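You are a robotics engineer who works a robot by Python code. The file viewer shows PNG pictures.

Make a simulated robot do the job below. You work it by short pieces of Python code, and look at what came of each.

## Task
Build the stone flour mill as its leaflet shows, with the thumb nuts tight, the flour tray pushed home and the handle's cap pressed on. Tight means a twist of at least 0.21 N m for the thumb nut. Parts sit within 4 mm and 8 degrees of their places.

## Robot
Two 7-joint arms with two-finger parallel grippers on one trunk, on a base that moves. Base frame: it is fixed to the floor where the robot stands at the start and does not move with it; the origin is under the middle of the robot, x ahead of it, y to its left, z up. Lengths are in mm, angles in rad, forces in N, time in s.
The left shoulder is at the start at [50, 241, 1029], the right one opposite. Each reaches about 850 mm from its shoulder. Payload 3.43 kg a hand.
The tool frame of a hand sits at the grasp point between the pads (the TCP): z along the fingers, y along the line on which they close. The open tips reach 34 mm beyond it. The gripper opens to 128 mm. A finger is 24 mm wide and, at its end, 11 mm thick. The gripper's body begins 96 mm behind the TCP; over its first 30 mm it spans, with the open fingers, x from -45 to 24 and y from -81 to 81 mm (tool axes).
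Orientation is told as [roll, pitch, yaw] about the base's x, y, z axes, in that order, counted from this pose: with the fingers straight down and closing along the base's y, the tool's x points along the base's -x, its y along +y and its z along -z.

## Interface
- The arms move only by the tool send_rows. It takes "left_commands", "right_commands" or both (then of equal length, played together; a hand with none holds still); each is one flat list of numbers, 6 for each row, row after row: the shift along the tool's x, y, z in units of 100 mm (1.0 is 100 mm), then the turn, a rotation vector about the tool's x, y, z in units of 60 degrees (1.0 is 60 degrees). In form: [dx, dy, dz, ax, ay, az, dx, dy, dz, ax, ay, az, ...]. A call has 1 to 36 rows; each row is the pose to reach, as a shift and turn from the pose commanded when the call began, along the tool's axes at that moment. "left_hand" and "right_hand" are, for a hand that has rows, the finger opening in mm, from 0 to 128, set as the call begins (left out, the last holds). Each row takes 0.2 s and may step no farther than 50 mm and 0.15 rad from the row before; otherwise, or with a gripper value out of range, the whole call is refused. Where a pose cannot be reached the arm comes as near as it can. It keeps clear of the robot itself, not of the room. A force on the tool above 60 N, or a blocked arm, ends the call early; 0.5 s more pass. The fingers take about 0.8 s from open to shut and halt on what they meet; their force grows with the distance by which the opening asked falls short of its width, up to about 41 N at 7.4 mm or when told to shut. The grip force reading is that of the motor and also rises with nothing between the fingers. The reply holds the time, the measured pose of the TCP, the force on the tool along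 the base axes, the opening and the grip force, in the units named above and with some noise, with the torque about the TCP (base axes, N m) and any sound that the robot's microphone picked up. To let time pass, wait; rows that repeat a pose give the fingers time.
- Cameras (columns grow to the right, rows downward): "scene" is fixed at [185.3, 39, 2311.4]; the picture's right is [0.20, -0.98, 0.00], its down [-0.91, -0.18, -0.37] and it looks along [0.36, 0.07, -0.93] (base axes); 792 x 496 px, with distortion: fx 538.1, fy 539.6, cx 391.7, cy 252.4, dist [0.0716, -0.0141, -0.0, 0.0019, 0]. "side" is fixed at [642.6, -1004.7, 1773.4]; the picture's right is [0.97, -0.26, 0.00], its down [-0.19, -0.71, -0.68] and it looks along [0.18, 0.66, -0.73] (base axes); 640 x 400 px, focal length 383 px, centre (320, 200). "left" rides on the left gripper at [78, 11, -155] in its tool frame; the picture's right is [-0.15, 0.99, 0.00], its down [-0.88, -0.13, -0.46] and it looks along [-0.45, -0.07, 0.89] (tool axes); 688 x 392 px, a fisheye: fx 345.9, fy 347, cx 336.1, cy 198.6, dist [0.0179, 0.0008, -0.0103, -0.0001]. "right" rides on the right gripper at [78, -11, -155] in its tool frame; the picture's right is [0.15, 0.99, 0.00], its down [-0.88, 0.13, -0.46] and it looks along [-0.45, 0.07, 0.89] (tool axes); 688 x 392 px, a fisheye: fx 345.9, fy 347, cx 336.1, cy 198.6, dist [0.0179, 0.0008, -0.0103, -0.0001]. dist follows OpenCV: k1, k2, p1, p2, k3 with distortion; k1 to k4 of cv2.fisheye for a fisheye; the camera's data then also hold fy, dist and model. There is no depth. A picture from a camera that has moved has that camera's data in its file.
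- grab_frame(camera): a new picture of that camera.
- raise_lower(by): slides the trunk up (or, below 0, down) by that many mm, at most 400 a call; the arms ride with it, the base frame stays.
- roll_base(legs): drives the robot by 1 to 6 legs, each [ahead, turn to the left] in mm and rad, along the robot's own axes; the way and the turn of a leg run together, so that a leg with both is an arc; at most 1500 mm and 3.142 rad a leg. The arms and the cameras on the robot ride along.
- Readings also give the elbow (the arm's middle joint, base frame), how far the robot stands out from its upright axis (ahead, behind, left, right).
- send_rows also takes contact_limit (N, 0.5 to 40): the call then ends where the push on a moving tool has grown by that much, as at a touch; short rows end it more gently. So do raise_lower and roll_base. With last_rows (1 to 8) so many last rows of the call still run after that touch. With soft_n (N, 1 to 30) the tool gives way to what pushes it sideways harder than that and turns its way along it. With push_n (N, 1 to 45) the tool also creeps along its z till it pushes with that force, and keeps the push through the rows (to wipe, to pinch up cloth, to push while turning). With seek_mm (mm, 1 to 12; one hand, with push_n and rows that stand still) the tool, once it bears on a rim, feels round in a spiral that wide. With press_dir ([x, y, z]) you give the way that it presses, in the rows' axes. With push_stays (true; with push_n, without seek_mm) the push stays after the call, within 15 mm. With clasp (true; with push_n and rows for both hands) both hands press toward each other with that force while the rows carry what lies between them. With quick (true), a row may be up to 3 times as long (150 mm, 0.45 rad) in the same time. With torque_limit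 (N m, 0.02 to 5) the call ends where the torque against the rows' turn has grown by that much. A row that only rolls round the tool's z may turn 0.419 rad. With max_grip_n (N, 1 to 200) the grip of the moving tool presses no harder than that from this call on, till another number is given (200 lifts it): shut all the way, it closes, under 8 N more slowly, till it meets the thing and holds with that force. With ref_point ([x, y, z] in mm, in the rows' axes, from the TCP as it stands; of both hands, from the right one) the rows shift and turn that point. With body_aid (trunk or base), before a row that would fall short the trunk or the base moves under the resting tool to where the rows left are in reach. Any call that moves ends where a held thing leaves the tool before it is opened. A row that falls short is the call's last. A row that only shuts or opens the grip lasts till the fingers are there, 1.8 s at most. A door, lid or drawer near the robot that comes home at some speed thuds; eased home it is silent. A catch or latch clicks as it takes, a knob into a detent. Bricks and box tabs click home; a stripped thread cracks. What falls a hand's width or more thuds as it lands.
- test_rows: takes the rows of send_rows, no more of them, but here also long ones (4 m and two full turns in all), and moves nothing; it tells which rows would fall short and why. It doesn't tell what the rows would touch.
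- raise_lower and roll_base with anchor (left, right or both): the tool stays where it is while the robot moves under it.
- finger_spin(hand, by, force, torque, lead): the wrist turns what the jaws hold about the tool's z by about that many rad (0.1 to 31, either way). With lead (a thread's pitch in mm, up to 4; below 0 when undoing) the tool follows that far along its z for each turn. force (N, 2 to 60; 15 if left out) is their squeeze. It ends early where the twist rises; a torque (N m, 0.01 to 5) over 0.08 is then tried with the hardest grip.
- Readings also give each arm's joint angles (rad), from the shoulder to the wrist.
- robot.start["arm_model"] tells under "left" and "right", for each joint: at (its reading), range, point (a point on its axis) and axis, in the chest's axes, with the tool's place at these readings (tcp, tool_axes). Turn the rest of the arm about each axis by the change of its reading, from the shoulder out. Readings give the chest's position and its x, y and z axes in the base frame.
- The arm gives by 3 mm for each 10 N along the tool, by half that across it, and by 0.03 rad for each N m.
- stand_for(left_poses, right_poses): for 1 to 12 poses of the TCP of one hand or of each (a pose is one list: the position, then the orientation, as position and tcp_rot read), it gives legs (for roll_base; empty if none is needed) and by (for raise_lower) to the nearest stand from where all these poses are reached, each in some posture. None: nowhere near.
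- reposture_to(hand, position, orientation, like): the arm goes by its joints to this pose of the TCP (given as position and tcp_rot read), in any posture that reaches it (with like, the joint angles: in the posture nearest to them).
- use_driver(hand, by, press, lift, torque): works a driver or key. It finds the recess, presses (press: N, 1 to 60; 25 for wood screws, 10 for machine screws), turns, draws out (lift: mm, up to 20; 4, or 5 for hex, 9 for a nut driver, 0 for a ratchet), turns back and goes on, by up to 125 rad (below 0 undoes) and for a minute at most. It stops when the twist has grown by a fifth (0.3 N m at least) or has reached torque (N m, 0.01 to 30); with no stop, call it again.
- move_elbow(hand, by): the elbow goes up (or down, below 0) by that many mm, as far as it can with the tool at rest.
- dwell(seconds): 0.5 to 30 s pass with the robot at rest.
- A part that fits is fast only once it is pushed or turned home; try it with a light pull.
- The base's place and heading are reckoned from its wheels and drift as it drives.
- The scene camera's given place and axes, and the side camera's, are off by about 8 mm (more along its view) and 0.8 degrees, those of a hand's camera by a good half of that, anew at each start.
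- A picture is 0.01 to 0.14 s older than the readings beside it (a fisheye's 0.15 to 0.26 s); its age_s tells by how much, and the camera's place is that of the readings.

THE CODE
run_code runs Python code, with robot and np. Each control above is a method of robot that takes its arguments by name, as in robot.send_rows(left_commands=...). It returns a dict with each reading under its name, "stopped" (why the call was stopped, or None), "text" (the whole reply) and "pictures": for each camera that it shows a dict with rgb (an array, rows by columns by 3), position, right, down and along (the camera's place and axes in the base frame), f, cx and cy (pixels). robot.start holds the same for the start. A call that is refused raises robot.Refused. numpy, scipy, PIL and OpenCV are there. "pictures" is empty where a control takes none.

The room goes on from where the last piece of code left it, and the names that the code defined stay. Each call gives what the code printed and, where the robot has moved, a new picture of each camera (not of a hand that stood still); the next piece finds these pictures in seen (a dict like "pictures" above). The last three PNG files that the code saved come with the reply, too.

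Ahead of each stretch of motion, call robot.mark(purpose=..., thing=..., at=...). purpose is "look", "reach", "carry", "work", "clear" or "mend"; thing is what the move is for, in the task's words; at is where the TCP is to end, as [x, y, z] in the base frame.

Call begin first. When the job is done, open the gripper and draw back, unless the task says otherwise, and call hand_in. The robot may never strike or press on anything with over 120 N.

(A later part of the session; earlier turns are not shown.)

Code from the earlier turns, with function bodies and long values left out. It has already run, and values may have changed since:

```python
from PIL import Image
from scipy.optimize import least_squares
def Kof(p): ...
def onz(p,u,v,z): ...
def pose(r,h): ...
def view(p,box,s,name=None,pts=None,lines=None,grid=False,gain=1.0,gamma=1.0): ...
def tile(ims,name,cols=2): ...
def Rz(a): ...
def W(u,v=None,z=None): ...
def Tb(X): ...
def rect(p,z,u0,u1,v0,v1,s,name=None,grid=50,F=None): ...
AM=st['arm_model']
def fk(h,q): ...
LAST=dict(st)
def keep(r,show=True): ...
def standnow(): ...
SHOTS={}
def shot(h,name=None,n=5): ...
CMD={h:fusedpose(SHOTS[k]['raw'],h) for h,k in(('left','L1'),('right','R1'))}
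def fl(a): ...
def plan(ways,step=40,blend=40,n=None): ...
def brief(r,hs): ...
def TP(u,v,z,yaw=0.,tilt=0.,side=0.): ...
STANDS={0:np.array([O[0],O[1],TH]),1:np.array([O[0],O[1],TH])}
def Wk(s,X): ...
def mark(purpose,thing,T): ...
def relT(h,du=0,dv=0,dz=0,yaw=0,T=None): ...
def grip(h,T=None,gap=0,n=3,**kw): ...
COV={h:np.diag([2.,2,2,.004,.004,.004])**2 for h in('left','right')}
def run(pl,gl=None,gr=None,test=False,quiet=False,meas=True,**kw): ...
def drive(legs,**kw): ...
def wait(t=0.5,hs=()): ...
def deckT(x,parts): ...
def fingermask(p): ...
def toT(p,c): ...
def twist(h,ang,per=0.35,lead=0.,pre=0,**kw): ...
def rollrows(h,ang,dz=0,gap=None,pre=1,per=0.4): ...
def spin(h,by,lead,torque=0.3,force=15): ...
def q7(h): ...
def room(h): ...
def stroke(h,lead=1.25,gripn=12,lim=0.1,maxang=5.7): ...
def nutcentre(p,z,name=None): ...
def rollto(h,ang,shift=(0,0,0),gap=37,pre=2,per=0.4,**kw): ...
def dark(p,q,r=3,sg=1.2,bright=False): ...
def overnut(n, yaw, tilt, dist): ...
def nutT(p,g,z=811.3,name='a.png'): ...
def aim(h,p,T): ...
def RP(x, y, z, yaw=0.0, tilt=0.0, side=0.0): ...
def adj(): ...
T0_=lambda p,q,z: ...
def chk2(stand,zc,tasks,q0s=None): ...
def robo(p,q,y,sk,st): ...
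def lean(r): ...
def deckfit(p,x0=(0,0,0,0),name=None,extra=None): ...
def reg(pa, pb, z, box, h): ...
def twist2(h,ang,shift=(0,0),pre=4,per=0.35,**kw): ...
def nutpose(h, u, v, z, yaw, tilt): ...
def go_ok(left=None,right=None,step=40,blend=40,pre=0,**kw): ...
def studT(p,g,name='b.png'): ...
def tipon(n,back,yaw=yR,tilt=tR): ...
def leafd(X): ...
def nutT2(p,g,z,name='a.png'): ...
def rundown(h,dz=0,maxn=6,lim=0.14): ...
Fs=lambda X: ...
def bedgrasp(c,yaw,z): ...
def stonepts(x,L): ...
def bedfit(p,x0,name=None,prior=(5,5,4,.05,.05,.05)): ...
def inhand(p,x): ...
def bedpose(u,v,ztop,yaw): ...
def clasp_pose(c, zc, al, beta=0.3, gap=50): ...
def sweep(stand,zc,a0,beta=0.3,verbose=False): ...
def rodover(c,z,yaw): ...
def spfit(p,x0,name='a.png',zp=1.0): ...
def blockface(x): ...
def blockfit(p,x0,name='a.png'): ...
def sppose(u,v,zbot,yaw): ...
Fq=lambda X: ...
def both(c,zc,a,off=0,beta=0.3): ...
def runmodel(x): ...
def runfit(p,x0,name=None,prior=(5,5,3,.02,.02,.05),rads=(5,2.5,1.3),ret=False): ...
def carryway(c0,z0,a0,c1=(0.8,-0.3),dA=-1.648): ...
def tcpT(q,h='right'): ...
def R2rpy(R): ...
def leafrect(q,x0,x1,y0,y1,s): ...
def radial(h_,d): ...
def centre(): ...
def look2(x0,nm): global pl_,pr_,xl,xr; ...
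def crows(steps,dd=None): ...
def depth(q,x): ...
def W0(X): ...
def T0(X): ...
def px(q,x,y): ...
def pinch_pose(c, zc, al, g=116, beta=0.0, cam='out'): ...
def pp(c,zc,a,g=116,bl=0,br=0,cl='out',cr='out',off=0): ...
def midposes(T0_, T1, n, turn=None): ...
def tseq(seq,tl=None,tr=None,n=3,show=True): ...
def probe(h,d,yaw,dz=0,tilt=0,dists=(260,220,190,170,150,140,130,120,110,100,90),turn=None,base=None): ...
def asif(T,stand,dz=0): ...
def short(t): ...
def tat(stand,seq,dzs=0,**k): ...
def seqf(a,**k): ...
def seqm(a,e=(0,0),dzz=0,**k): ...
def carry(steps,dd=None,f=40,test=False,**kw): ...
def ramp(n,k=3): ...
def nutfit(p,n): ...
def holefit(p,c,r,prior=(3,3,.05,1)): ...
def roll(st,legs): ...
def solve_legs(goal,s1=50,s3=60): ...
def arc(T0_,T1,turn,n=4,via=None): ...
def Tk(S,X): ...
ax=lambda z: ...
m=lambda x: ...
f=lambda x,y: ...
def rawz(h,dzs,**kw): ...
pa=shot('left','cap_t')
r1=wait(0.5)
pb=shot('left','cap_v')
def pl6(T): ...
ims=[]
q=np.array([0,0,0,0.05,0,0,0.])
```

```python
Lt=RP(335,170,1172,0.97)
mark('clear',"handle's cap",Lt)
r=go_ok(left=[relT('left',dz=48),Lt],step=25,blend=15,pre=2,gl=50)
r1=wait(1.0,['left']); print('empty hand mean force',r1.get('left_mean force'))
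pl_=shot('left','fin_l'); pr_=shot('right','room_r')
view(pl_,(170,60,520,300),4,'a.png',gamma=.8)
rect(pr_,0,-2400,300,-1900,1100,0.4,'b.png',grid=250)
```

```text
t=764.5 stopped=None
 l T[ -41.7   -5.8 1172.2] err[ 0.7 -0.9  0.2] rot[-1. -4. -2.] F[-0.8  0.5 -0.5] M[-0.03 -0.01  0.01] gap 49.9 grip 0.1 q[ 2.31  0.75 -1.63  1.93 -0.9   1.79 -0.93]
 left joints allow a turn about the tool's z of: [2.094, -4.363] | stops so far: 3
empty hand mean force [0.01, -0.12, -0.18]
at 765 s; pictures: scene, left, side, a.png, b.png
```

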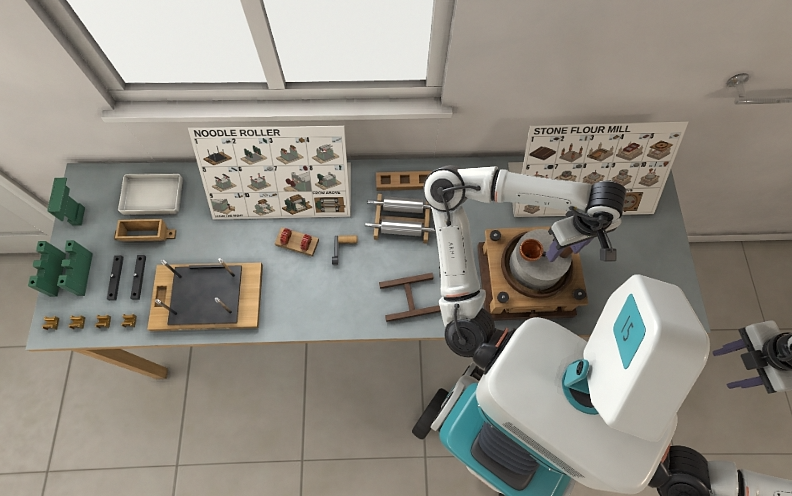

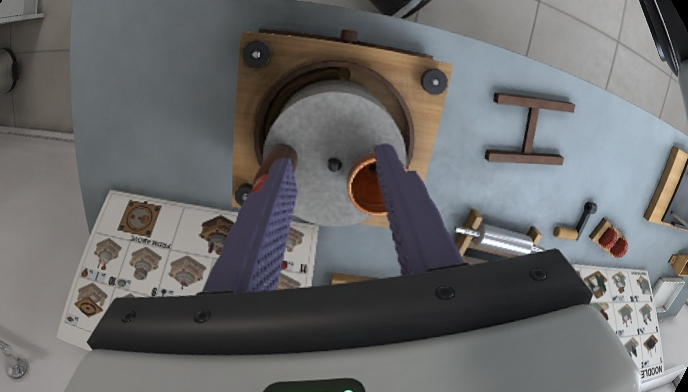

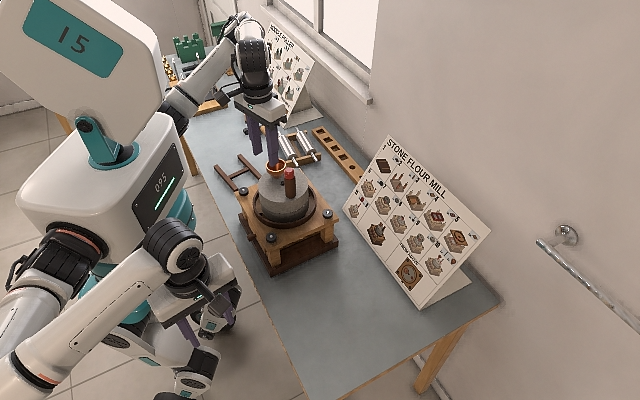

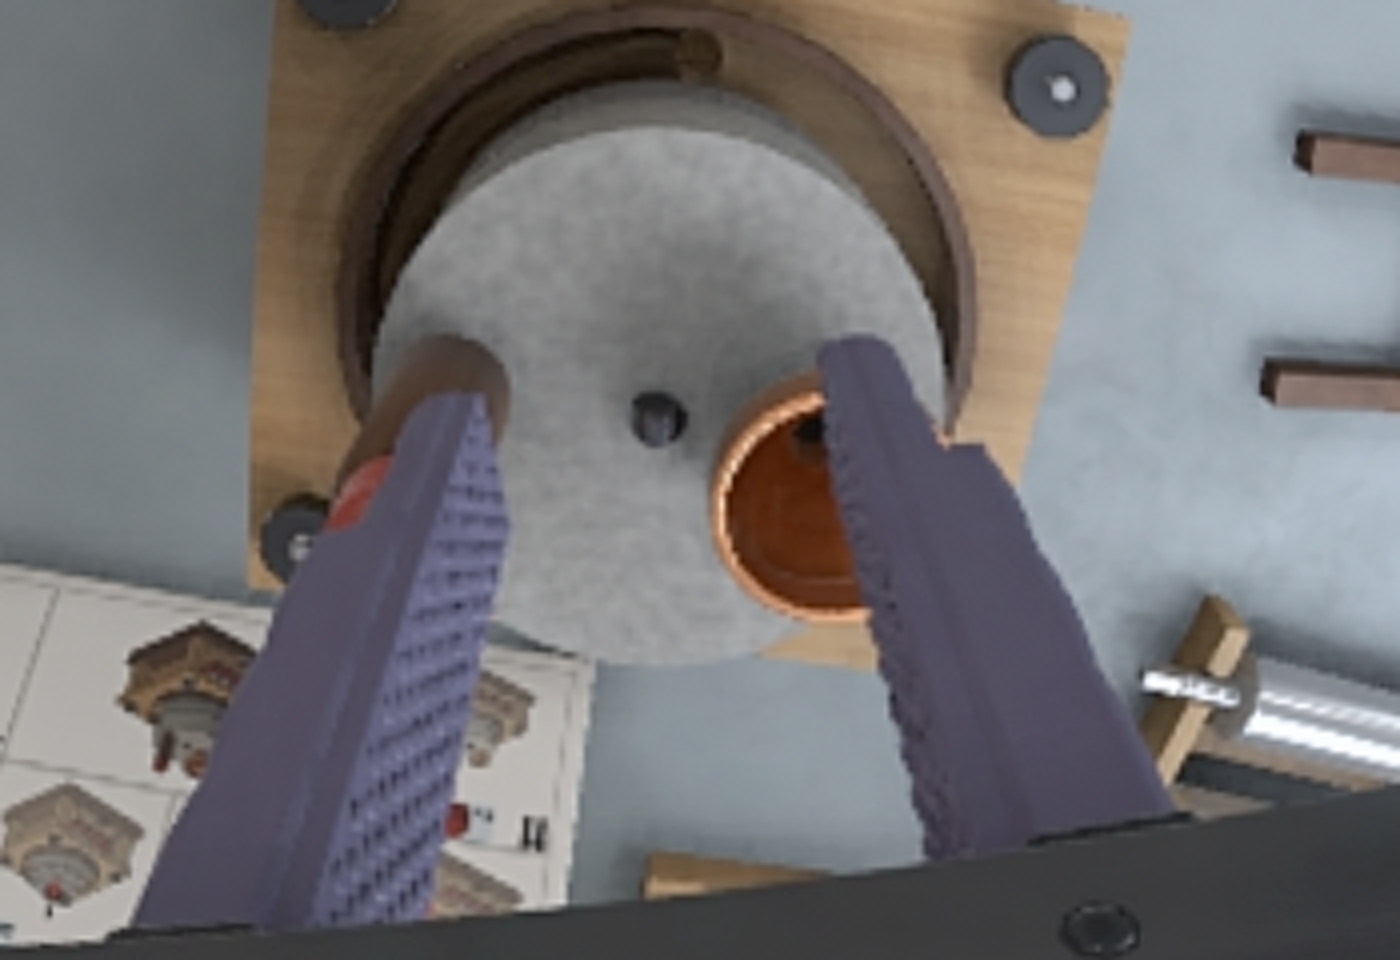

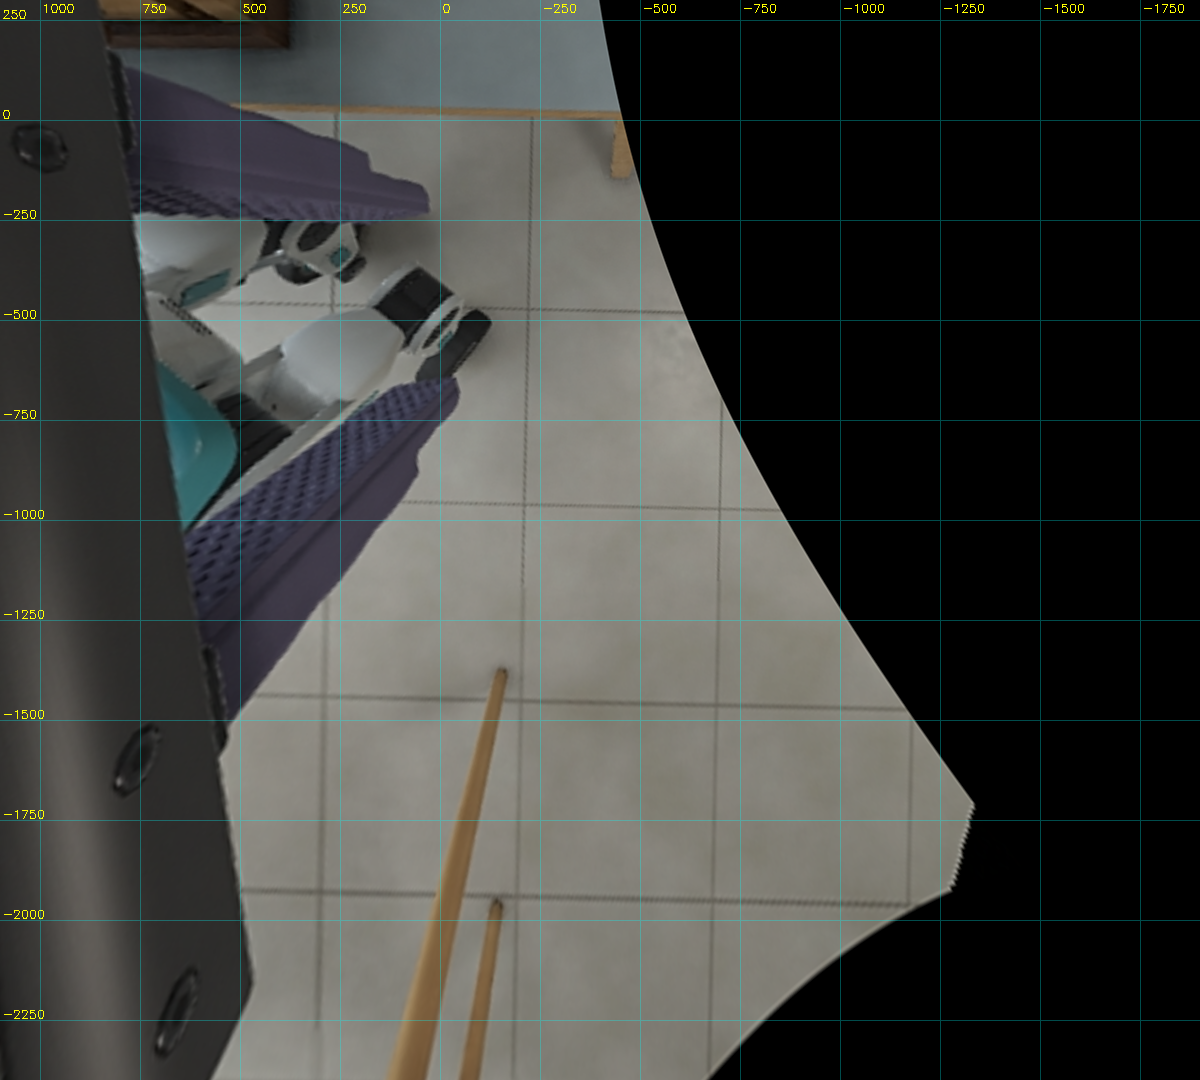

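```python
ps=shot('scene','s_h'); st=standnow()
def rob(X): return (np.array(X)[:2]-st[:2])@Rz(st[2])[:2,:2]
for q in((440,430),(468,385),(505,495)): print([rob(T0(onz(ps,*q,z))).round() for z in(700,800,900)])
f=lambda z:roll(st,[[30,-0.9],[220,z[0]],[z[1],0]])[-1][:2]-[-770,-545]
z=least_squares(f,[-.6,500]).x; LEG=[[30,-0.9],[220,z[0]],[z[1],0]]; P=roll(st,LEG); print(LEG,P[[9,14,19,24,29]])
# nearest approach of the pelvis' rear left corner to the table edge and of the left wheel to the table leg
print(max(x+(Rz(a)@[-190,180,0])[0] for x,y,a in P), min(np.linalg.norm(np.array([x,y])+(Rz(a)@[k,303,0])[:2]-[-120,-450]) for x,y,a in P for k in(-100,0,100)))
```

```text
[array([-114.,  163.]), array([-123.,  168.]), array([-132.,  172.])]
[array([ 36., 165.]), array([ 18., 170.]), array([ -0., 174.])]
[array([-148.,  -69.]), array([-155.,  -50.]), array([-162.,  -32.])]
[[30, -0.9], [220, np.float64(-0.6701750443820836)], [np.float64(488.0094581478974), 0]] [[-398.     42.75   -1.57]
 [-415.87  -65.29   -1.9 ]
 [-468.27 -161.45   -2.24]
 [-619.14 -353.22   -2.24]
 [-770.   -545.     -2.24]]
-183.83423738732364 141.47241729735165
at 765 s; pictures: none, as the robot has not moved
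```

```python
f=lambda z:roll(st,[[0,-0.9],[240,z[0]],[z[1],0]])[-1][:2]-[-770,-545]
z=least_squares(f,[-.6,500]).x; LEG=[[0,-0.9],[240,z[0]],[z[1],0]]
mark('mend',"stones' wooden stand",W(-731,-1134,40))
r=drive([fl(l) for l in LEG]); print(lean(r),r['text'][-200:])
wait(0.5,['left','right']); pl_=shot('left','fl_l'); pr_=shot('right','fl_r')
rect(pl_,10,-1100,-300,-1500,-700,1.2,'a.png',grid=100)
```

```text
t 772.5 stopped None stand [-777.43 -539.01   -2.22] chest z 1168.8
[] -977.9, -1.923]
stands out: [426.0, 280.0, 497.0, 568.0]
chest position: [166.4, -978.7, 1168.8]
chest axes: [[-0.3471, -0.9378, 0.0003], [0.9378, -0.3471, 0.0], [0.0001, 0.0002, 1.0]]
stops so far: 3
at 773 s; pictures: scene, right, left, side, a.png
```

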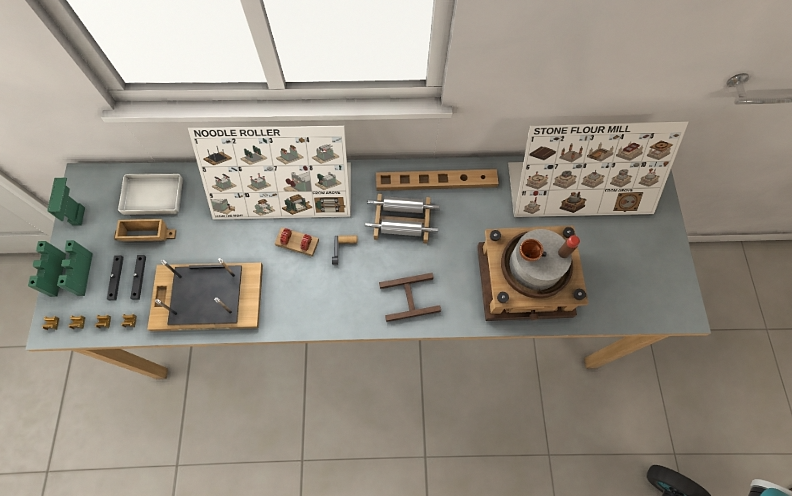

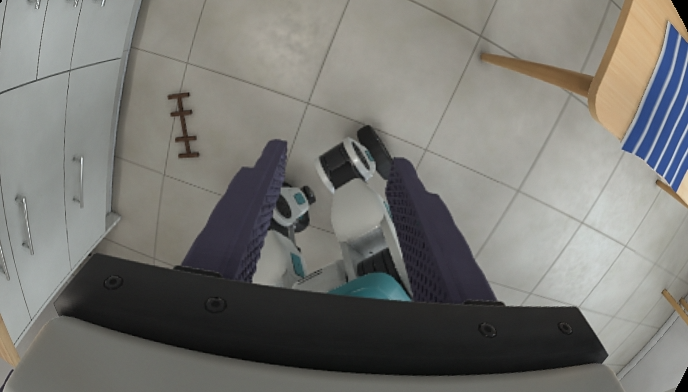

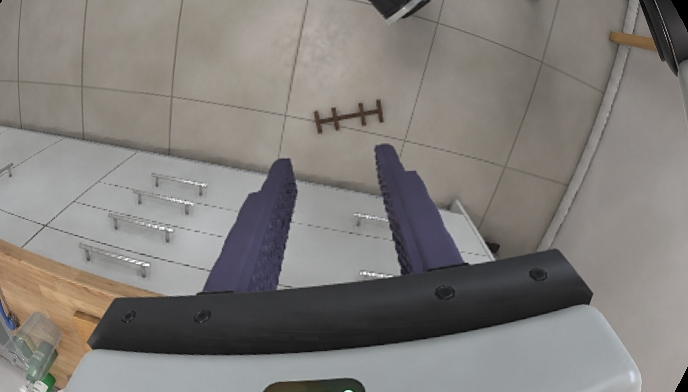

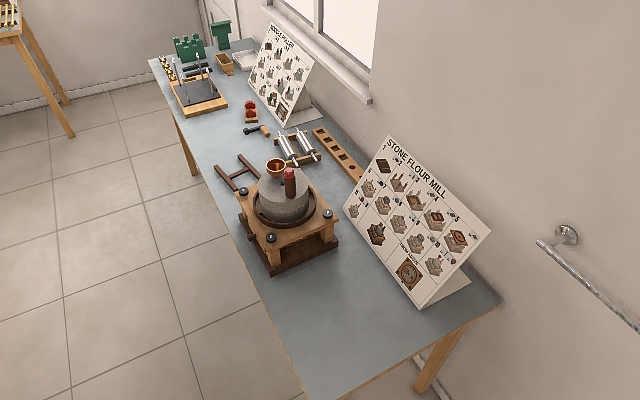

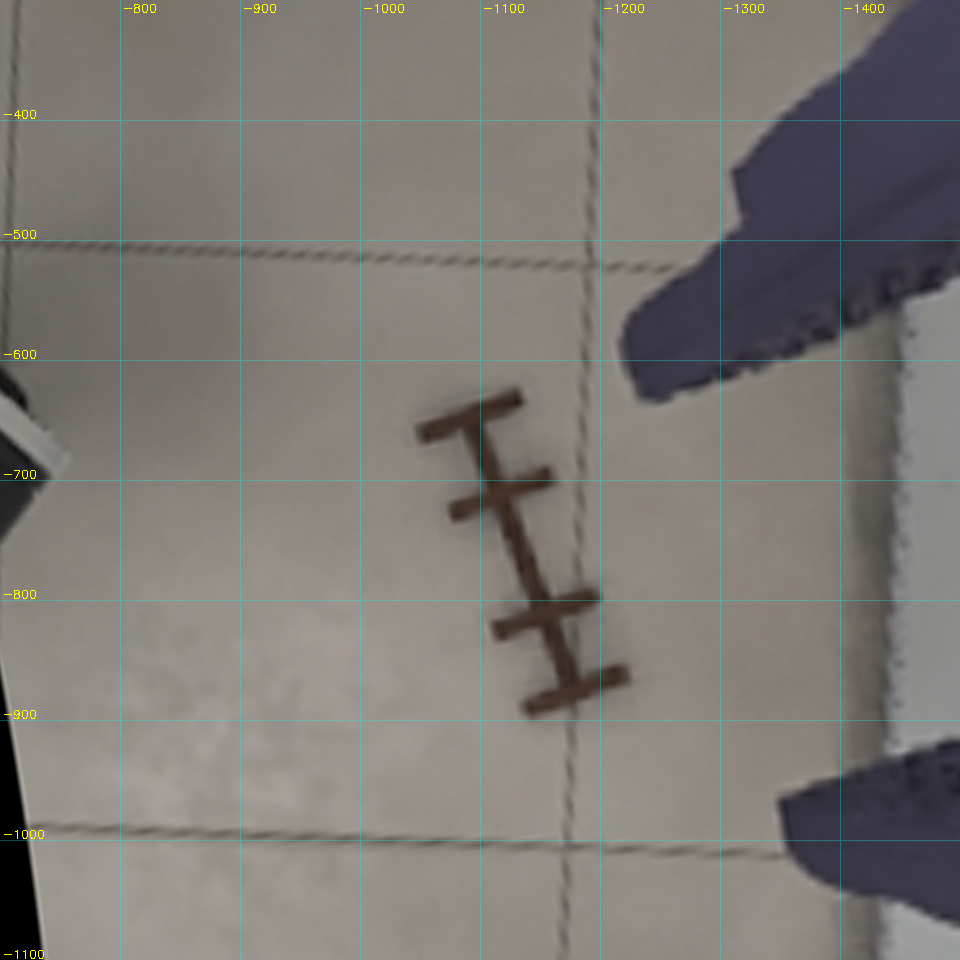

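```python
st=standnow(); SF=np.array([-761,-1135.]); psi=-0.1
goal=SF-(Rz(psi)@[110,-445,0])[:2]
f=lambda z:roll(st,[[z[0],0],[z[1],psi-st[2]]])[-1][:2]-goal
z=least_squares(f,[100,80]).x; LEG=[[z[0],0],[z[1],psi-st[2]]]; print(LEG,goal)
r=drive([fl(l) for l in LEG]); print(lean(r),r['text'][-250:])
wait(0.5,['left','right']); pr_=shot('right','fl_r2')
rect(pr_,10,-1100,-300,-1500,-700,1.2,'a.png',grid=100)
```

```text
[[np.float64(116.26041349700117), 0], [np.float64(64.73550574301653), np.float64(2.115175191681789)]] [-826.02 -681.24]
t 779.5 stopped None stand [-827.32 -680.23   -0.05] chest z 1168.5
[]  up): [-340.0, 61.0]
robot x, y, heading: [162.3, -1127.5, 0.241]
stands out: [426.0, 280.0, 497.0, 569.0]
chest position: [161.0, -1129.4, 1168.5]
chest axes: [[0.9712, 0.2382, -0.0002], [-0.2382, 0.9712, 0.0001], [0.0002, 0.0, 1.0]]
stops so far: 3
at 780 s; pictures: scene, right, left, side, a.png
```

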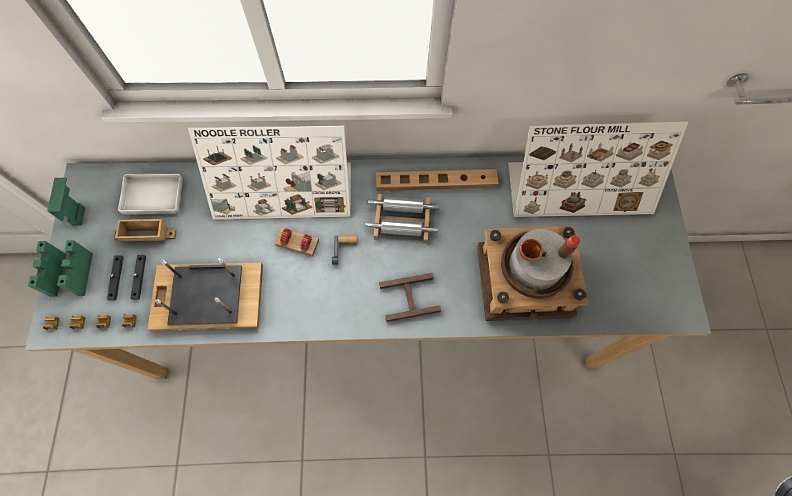

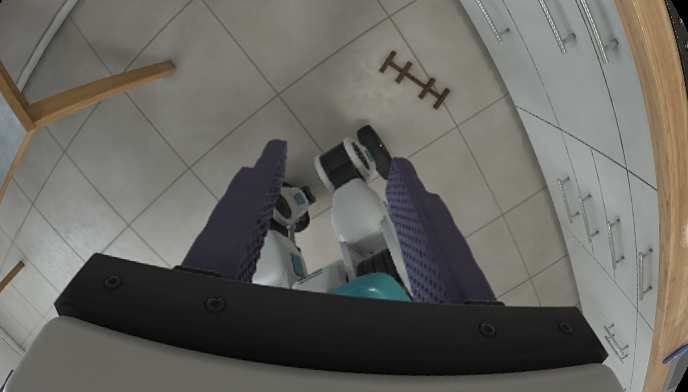

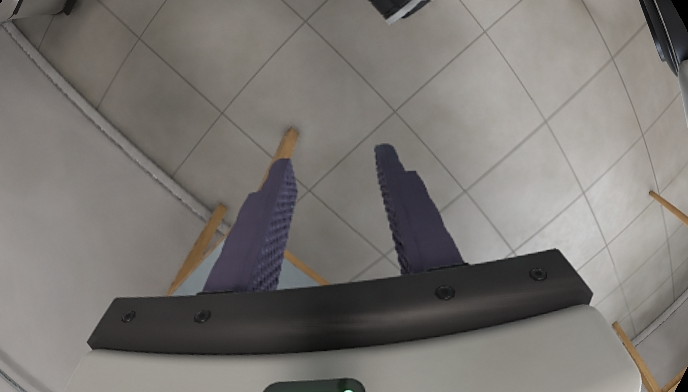

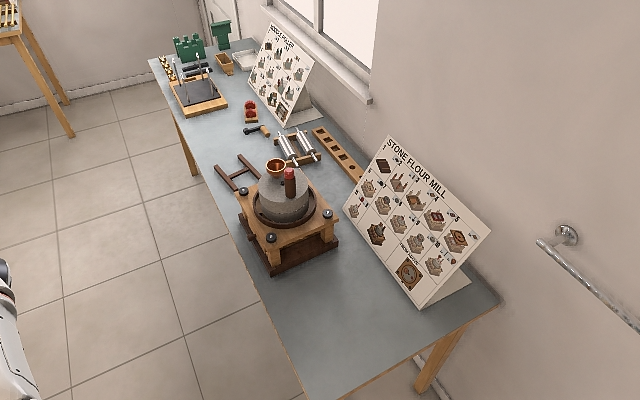

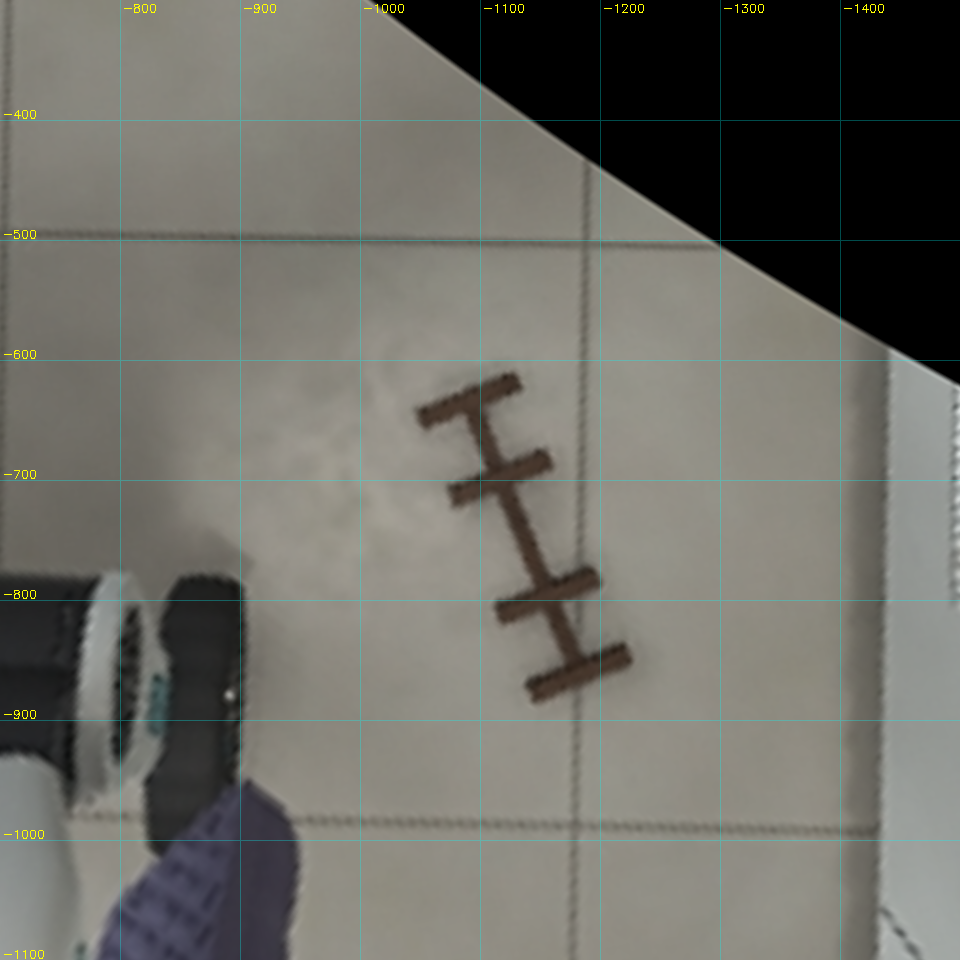

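```python
def lift(by,**kw):
    r=keep(robot.raise_lower(by=by,**kw),False)
    for h in('left','right'): CMD[h]=pose(r,h); COV[h]=np.diag([.9,.9,.9,.003,.003,.003])**2
    print('t',r['time'],'stopped',r['stopped'],'chest',r['chest position'],'stand',standnow(),r['stands out'],r['trunk travel left (down, up)'],lean(r)); return r
r=lift(-338)
SF=np.array([-747,-1137.]); ya=0.39+np.pi
H=TP(*SF,85,ya); G=TP(*SF,38,ya)
way=[RP(340,-370,560,2.9),RP(215,-445,290,3.4),TP(*SF,150,ya),H]
pl=plan({'right':way},40,60); pl2={'right':pl['right']+[TP(*SF,60,ya),G,TP(*SF,30,ya)]}; print(len(pl['right']))
run(pl2,test=True)
```

```text
t 784.7 stopped None chest [161.9, -1129.3, 830.5] stand [-827.32 -680.23   -0.05] [426.0, 280.0, 497.0, 568.0] [-2.0, 399.0] []
22
25 rows: every row is in reach
at 785 s; pictures: scene, right, left, side
```

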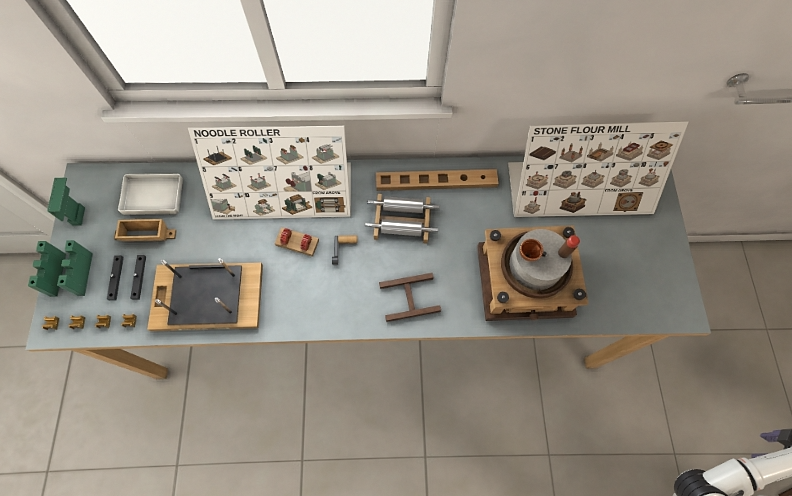

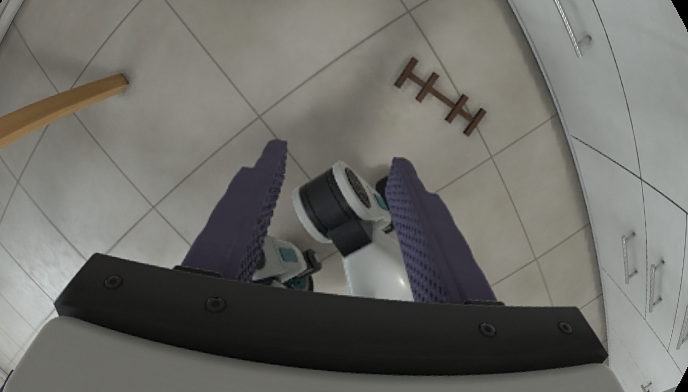

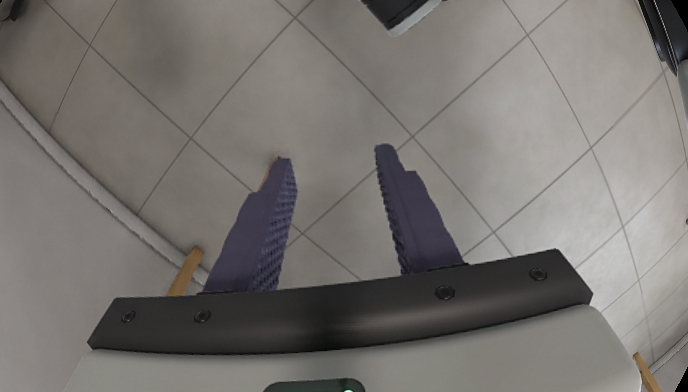

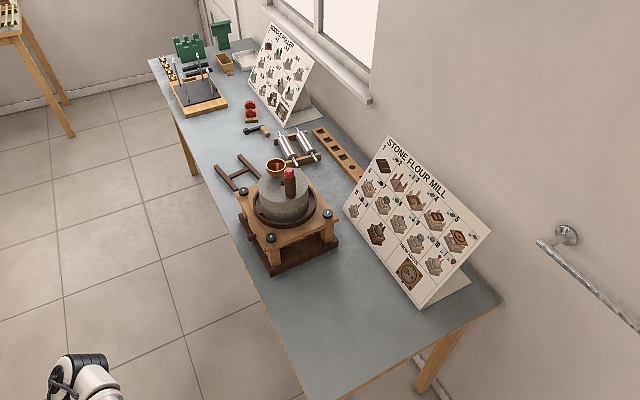

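```python
mark('mend',"stones' wooden stand",G)
r=run(pl,gr=50,max_grip_n=200); print(r['chest position'],r['right_elbow'],r['stands out'])
wait(0.5,['right']); p=shot('right','st_h')
Image.fromarray(view(p,(120,0,560,300),3.2,gamma=.7)).save('a.png')
rect(p,7,-900,-600,-1287,-987,3,'b.png',grid=50)
```

```text
t=789.6 stopped=None
 r T[ -746.8 -1137.2    84.5] err[ 0.2 -0.2 -0.5] rot[ 1. -1. -6.] F[-0.7 -0.1  0. ] M[-0.04 -0.02 -0.03] gap 49.8 grip 0.0 q[ 0.17  0.87 -1.68  0.99 -2.51  0.13  0.58]
 right joints allow a turn about the tool's z of: [4.363, -4.014] | stops so far: 3
[161.3, -1129.0, 829.7] [354.8, -1562.6, 618.9] [404.0, 280.0, 497.0, 528.0]
at 790 s; pictures: scene, right, side, a.png, b.png
```

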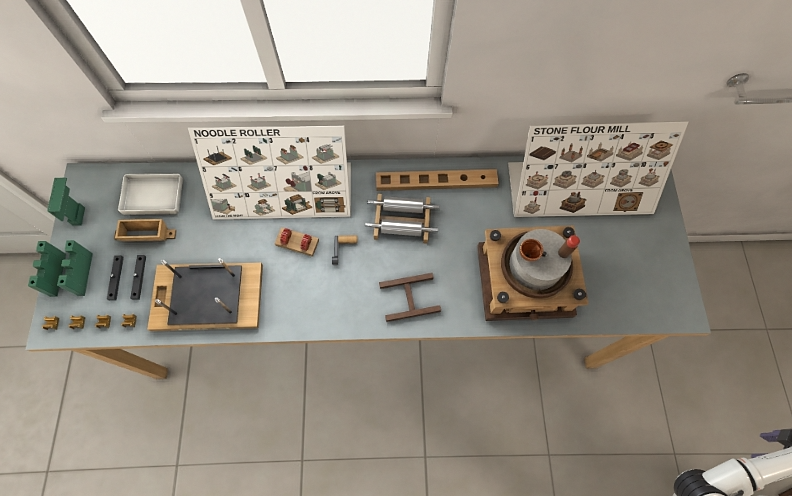

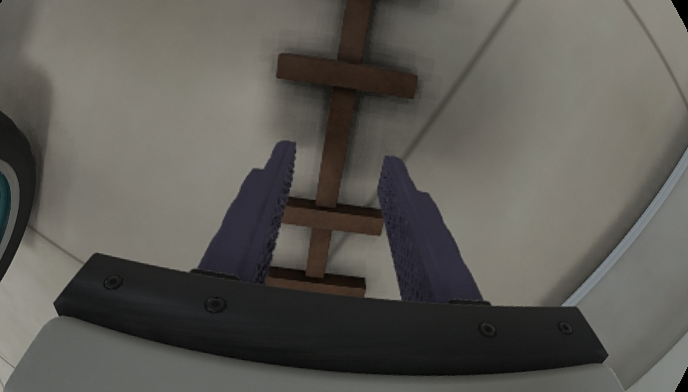

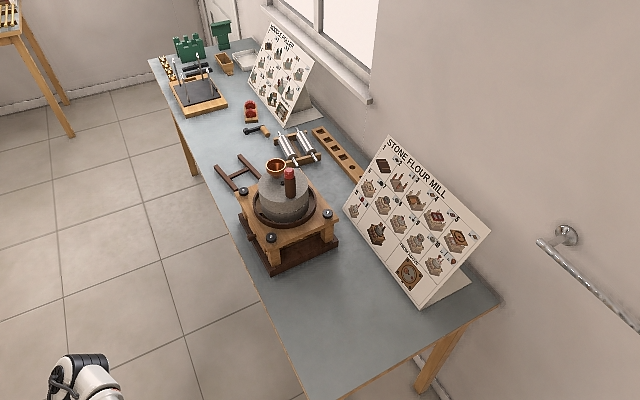

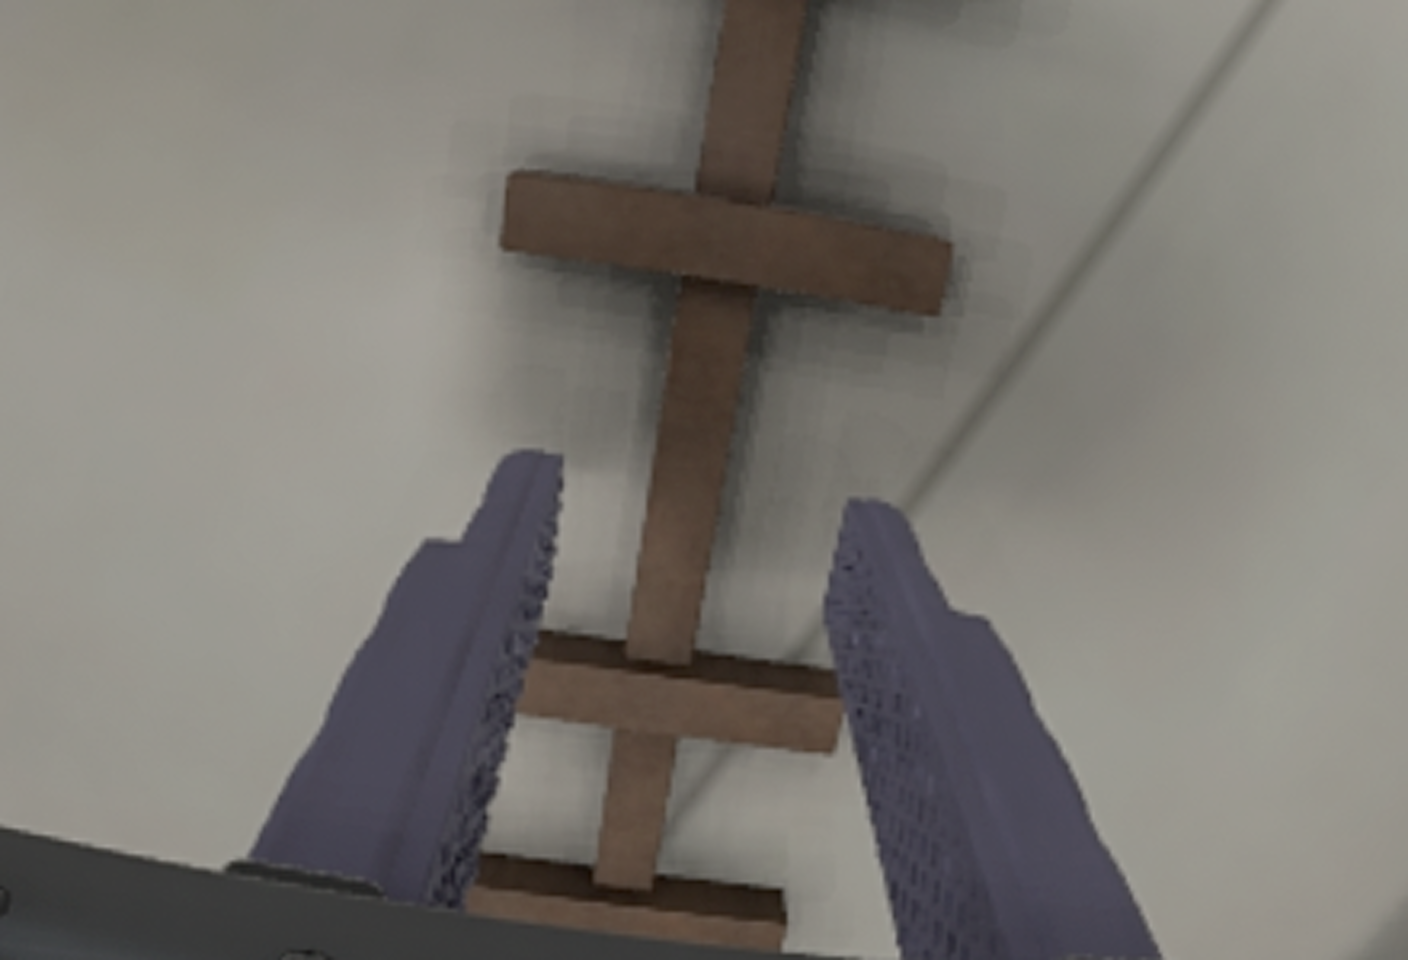

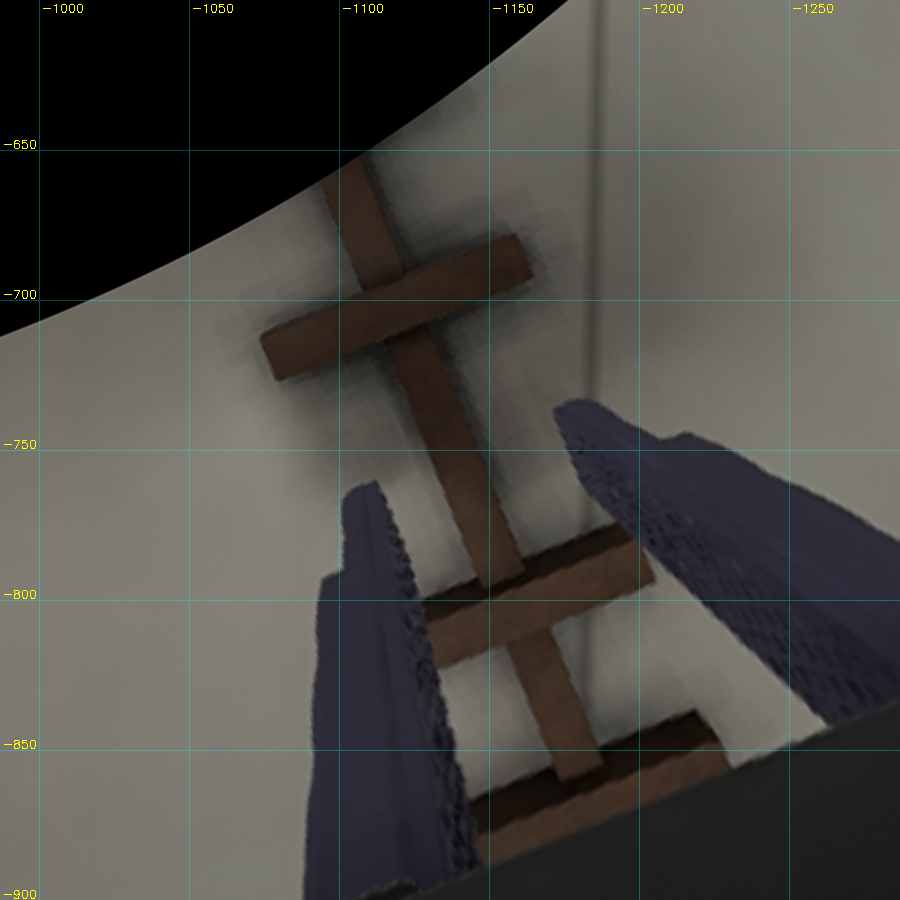

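```python
G=aim('right',p,TP(-751.5,-1139,37.3,0.373+np.pi))
r=go_ok(right=[relT('right',dz=22,T=G),G],step=7,blend=5,contact_limit=4,gr=40)
if r['stopped']!='test':
    T=relT('right',dz=0.8) if r['stopped'] else CMD['right']
    r=grip('right',T,n=2); wait(0.5); p=shot('right','st_g'); brief(LAST,['right'])
    view(p,(200,60,480,280),4.5,'a.png',gamma=.65)
```

```text
t=792.6 stopped=None
 r T[ -750.3 -1138.3    37.2] err[ 1.3 -0.1 -0.3] rot[1. 1. 6.] F[0.6 0.2 0.8] M[-0.02 -0.04 -0.04] gap 40.2 grip 0.0 q[ 0.25  0.59 -2.16  0.56 -2.29 -0.12  0.77]
 right joints allow a turn about the tool's z of: [2.443, -4.189] | stops so far: 3
t=793.6 stopped=None
 r T[ -751.3 -1138.2    36.7] err[-0.1  0.  -0.7] rot[0. 2. 4.] F[-0.1  0.4  0.5] M[0.01 0.03 0.02] gap 15.2 grip 41.2 q[ 0.25  0.59 -2.15  0.56 -2.29 -0.12  0.76]
 right joints allow a turn about the tool's z of: [2.443, -4.189] | stops so far: 3
t=794.1 stopped=None
 r T[ -751.3 -1138.4    36.7] err[-0.1 -0.2 -0.5] rot[0. 1. 2.] F[ 0.3 -0.6 -0.2] M[-0.03  0.06  0.01] gap 15.2 grip 40.3 q[ 0.25  0.59 -2.15  0.56 -2.29 -0.12  0.76]
 stops so far: 3
at 794 s; pictures: scene, right, side, a.png
```

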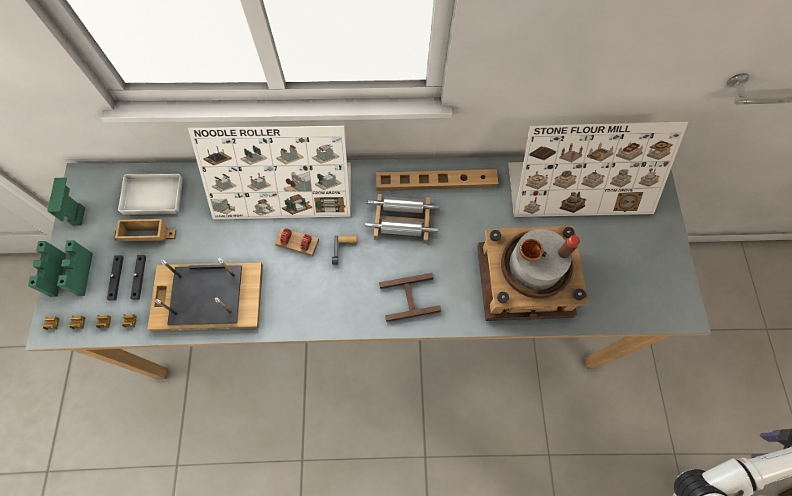

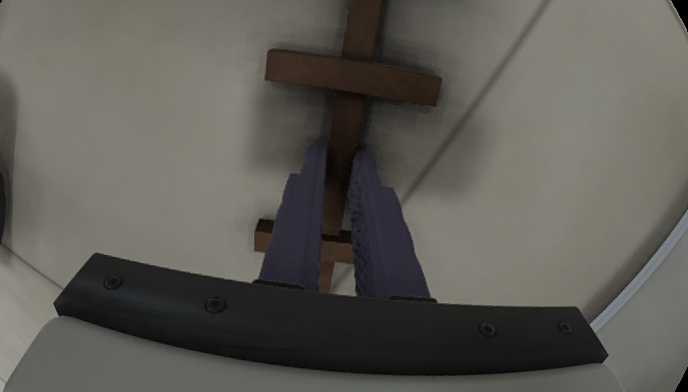

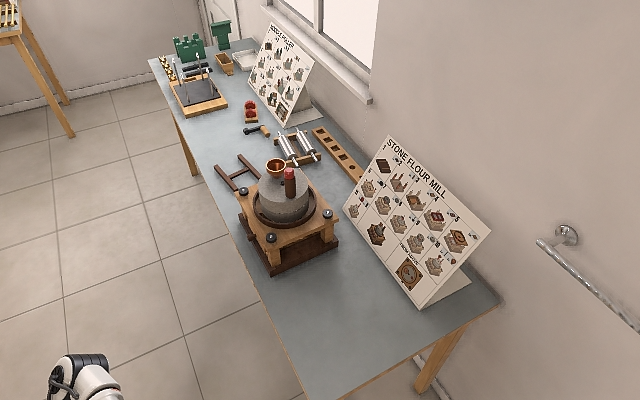

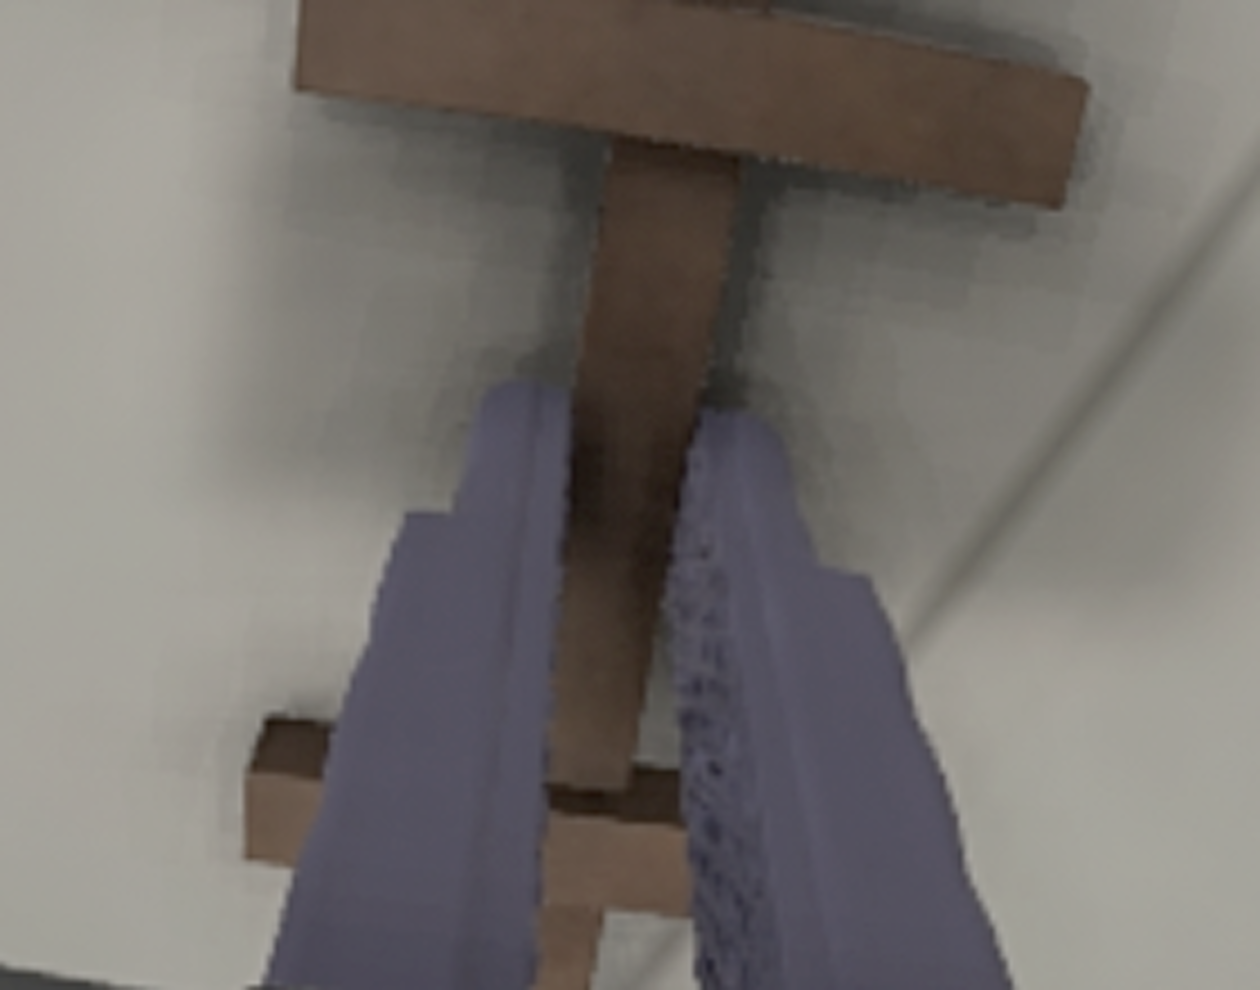

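```python
Rt=RP(430,-200,610,4.1)
way=[relT('right',dz=90),RP(235,-450,300,3.65),RP(380,-350,520,3.9),Rt]
mark('mend',"stones' wooden stand",TP(-63.7,-319.9,834,1.649+np.pi))
r=go_ok(right=way,step=34,blend=60)
if not r['stopped']:
    print(r['right_elbow'],r['chest position']); p=shot('right','st_l'); view(p,(200,0,480,280),3.5,'a.png',gamma=.65)
```

```text
t=799.7 stopped=None
 r T[-408.8 -902.   609.7] err[-0.6 -0.  -0.3] rot[3. 3. 2.] F[-0.1 -1.3  0.4] M[-0.02 -0.02 -0.01] gap 15.2 grip 40.3 q[ 1.33  0.79 -1.22  1.91 -1.67  1.79  0.12]
 right joints allow a turn about the tool's z of: [2.793, -3.142] | stops so far: 3
[532.9, -1498.9, 779.5] [161.0, -1129.3, 829.3]
at 800 s; pictures: scene, right, side, a.png
```

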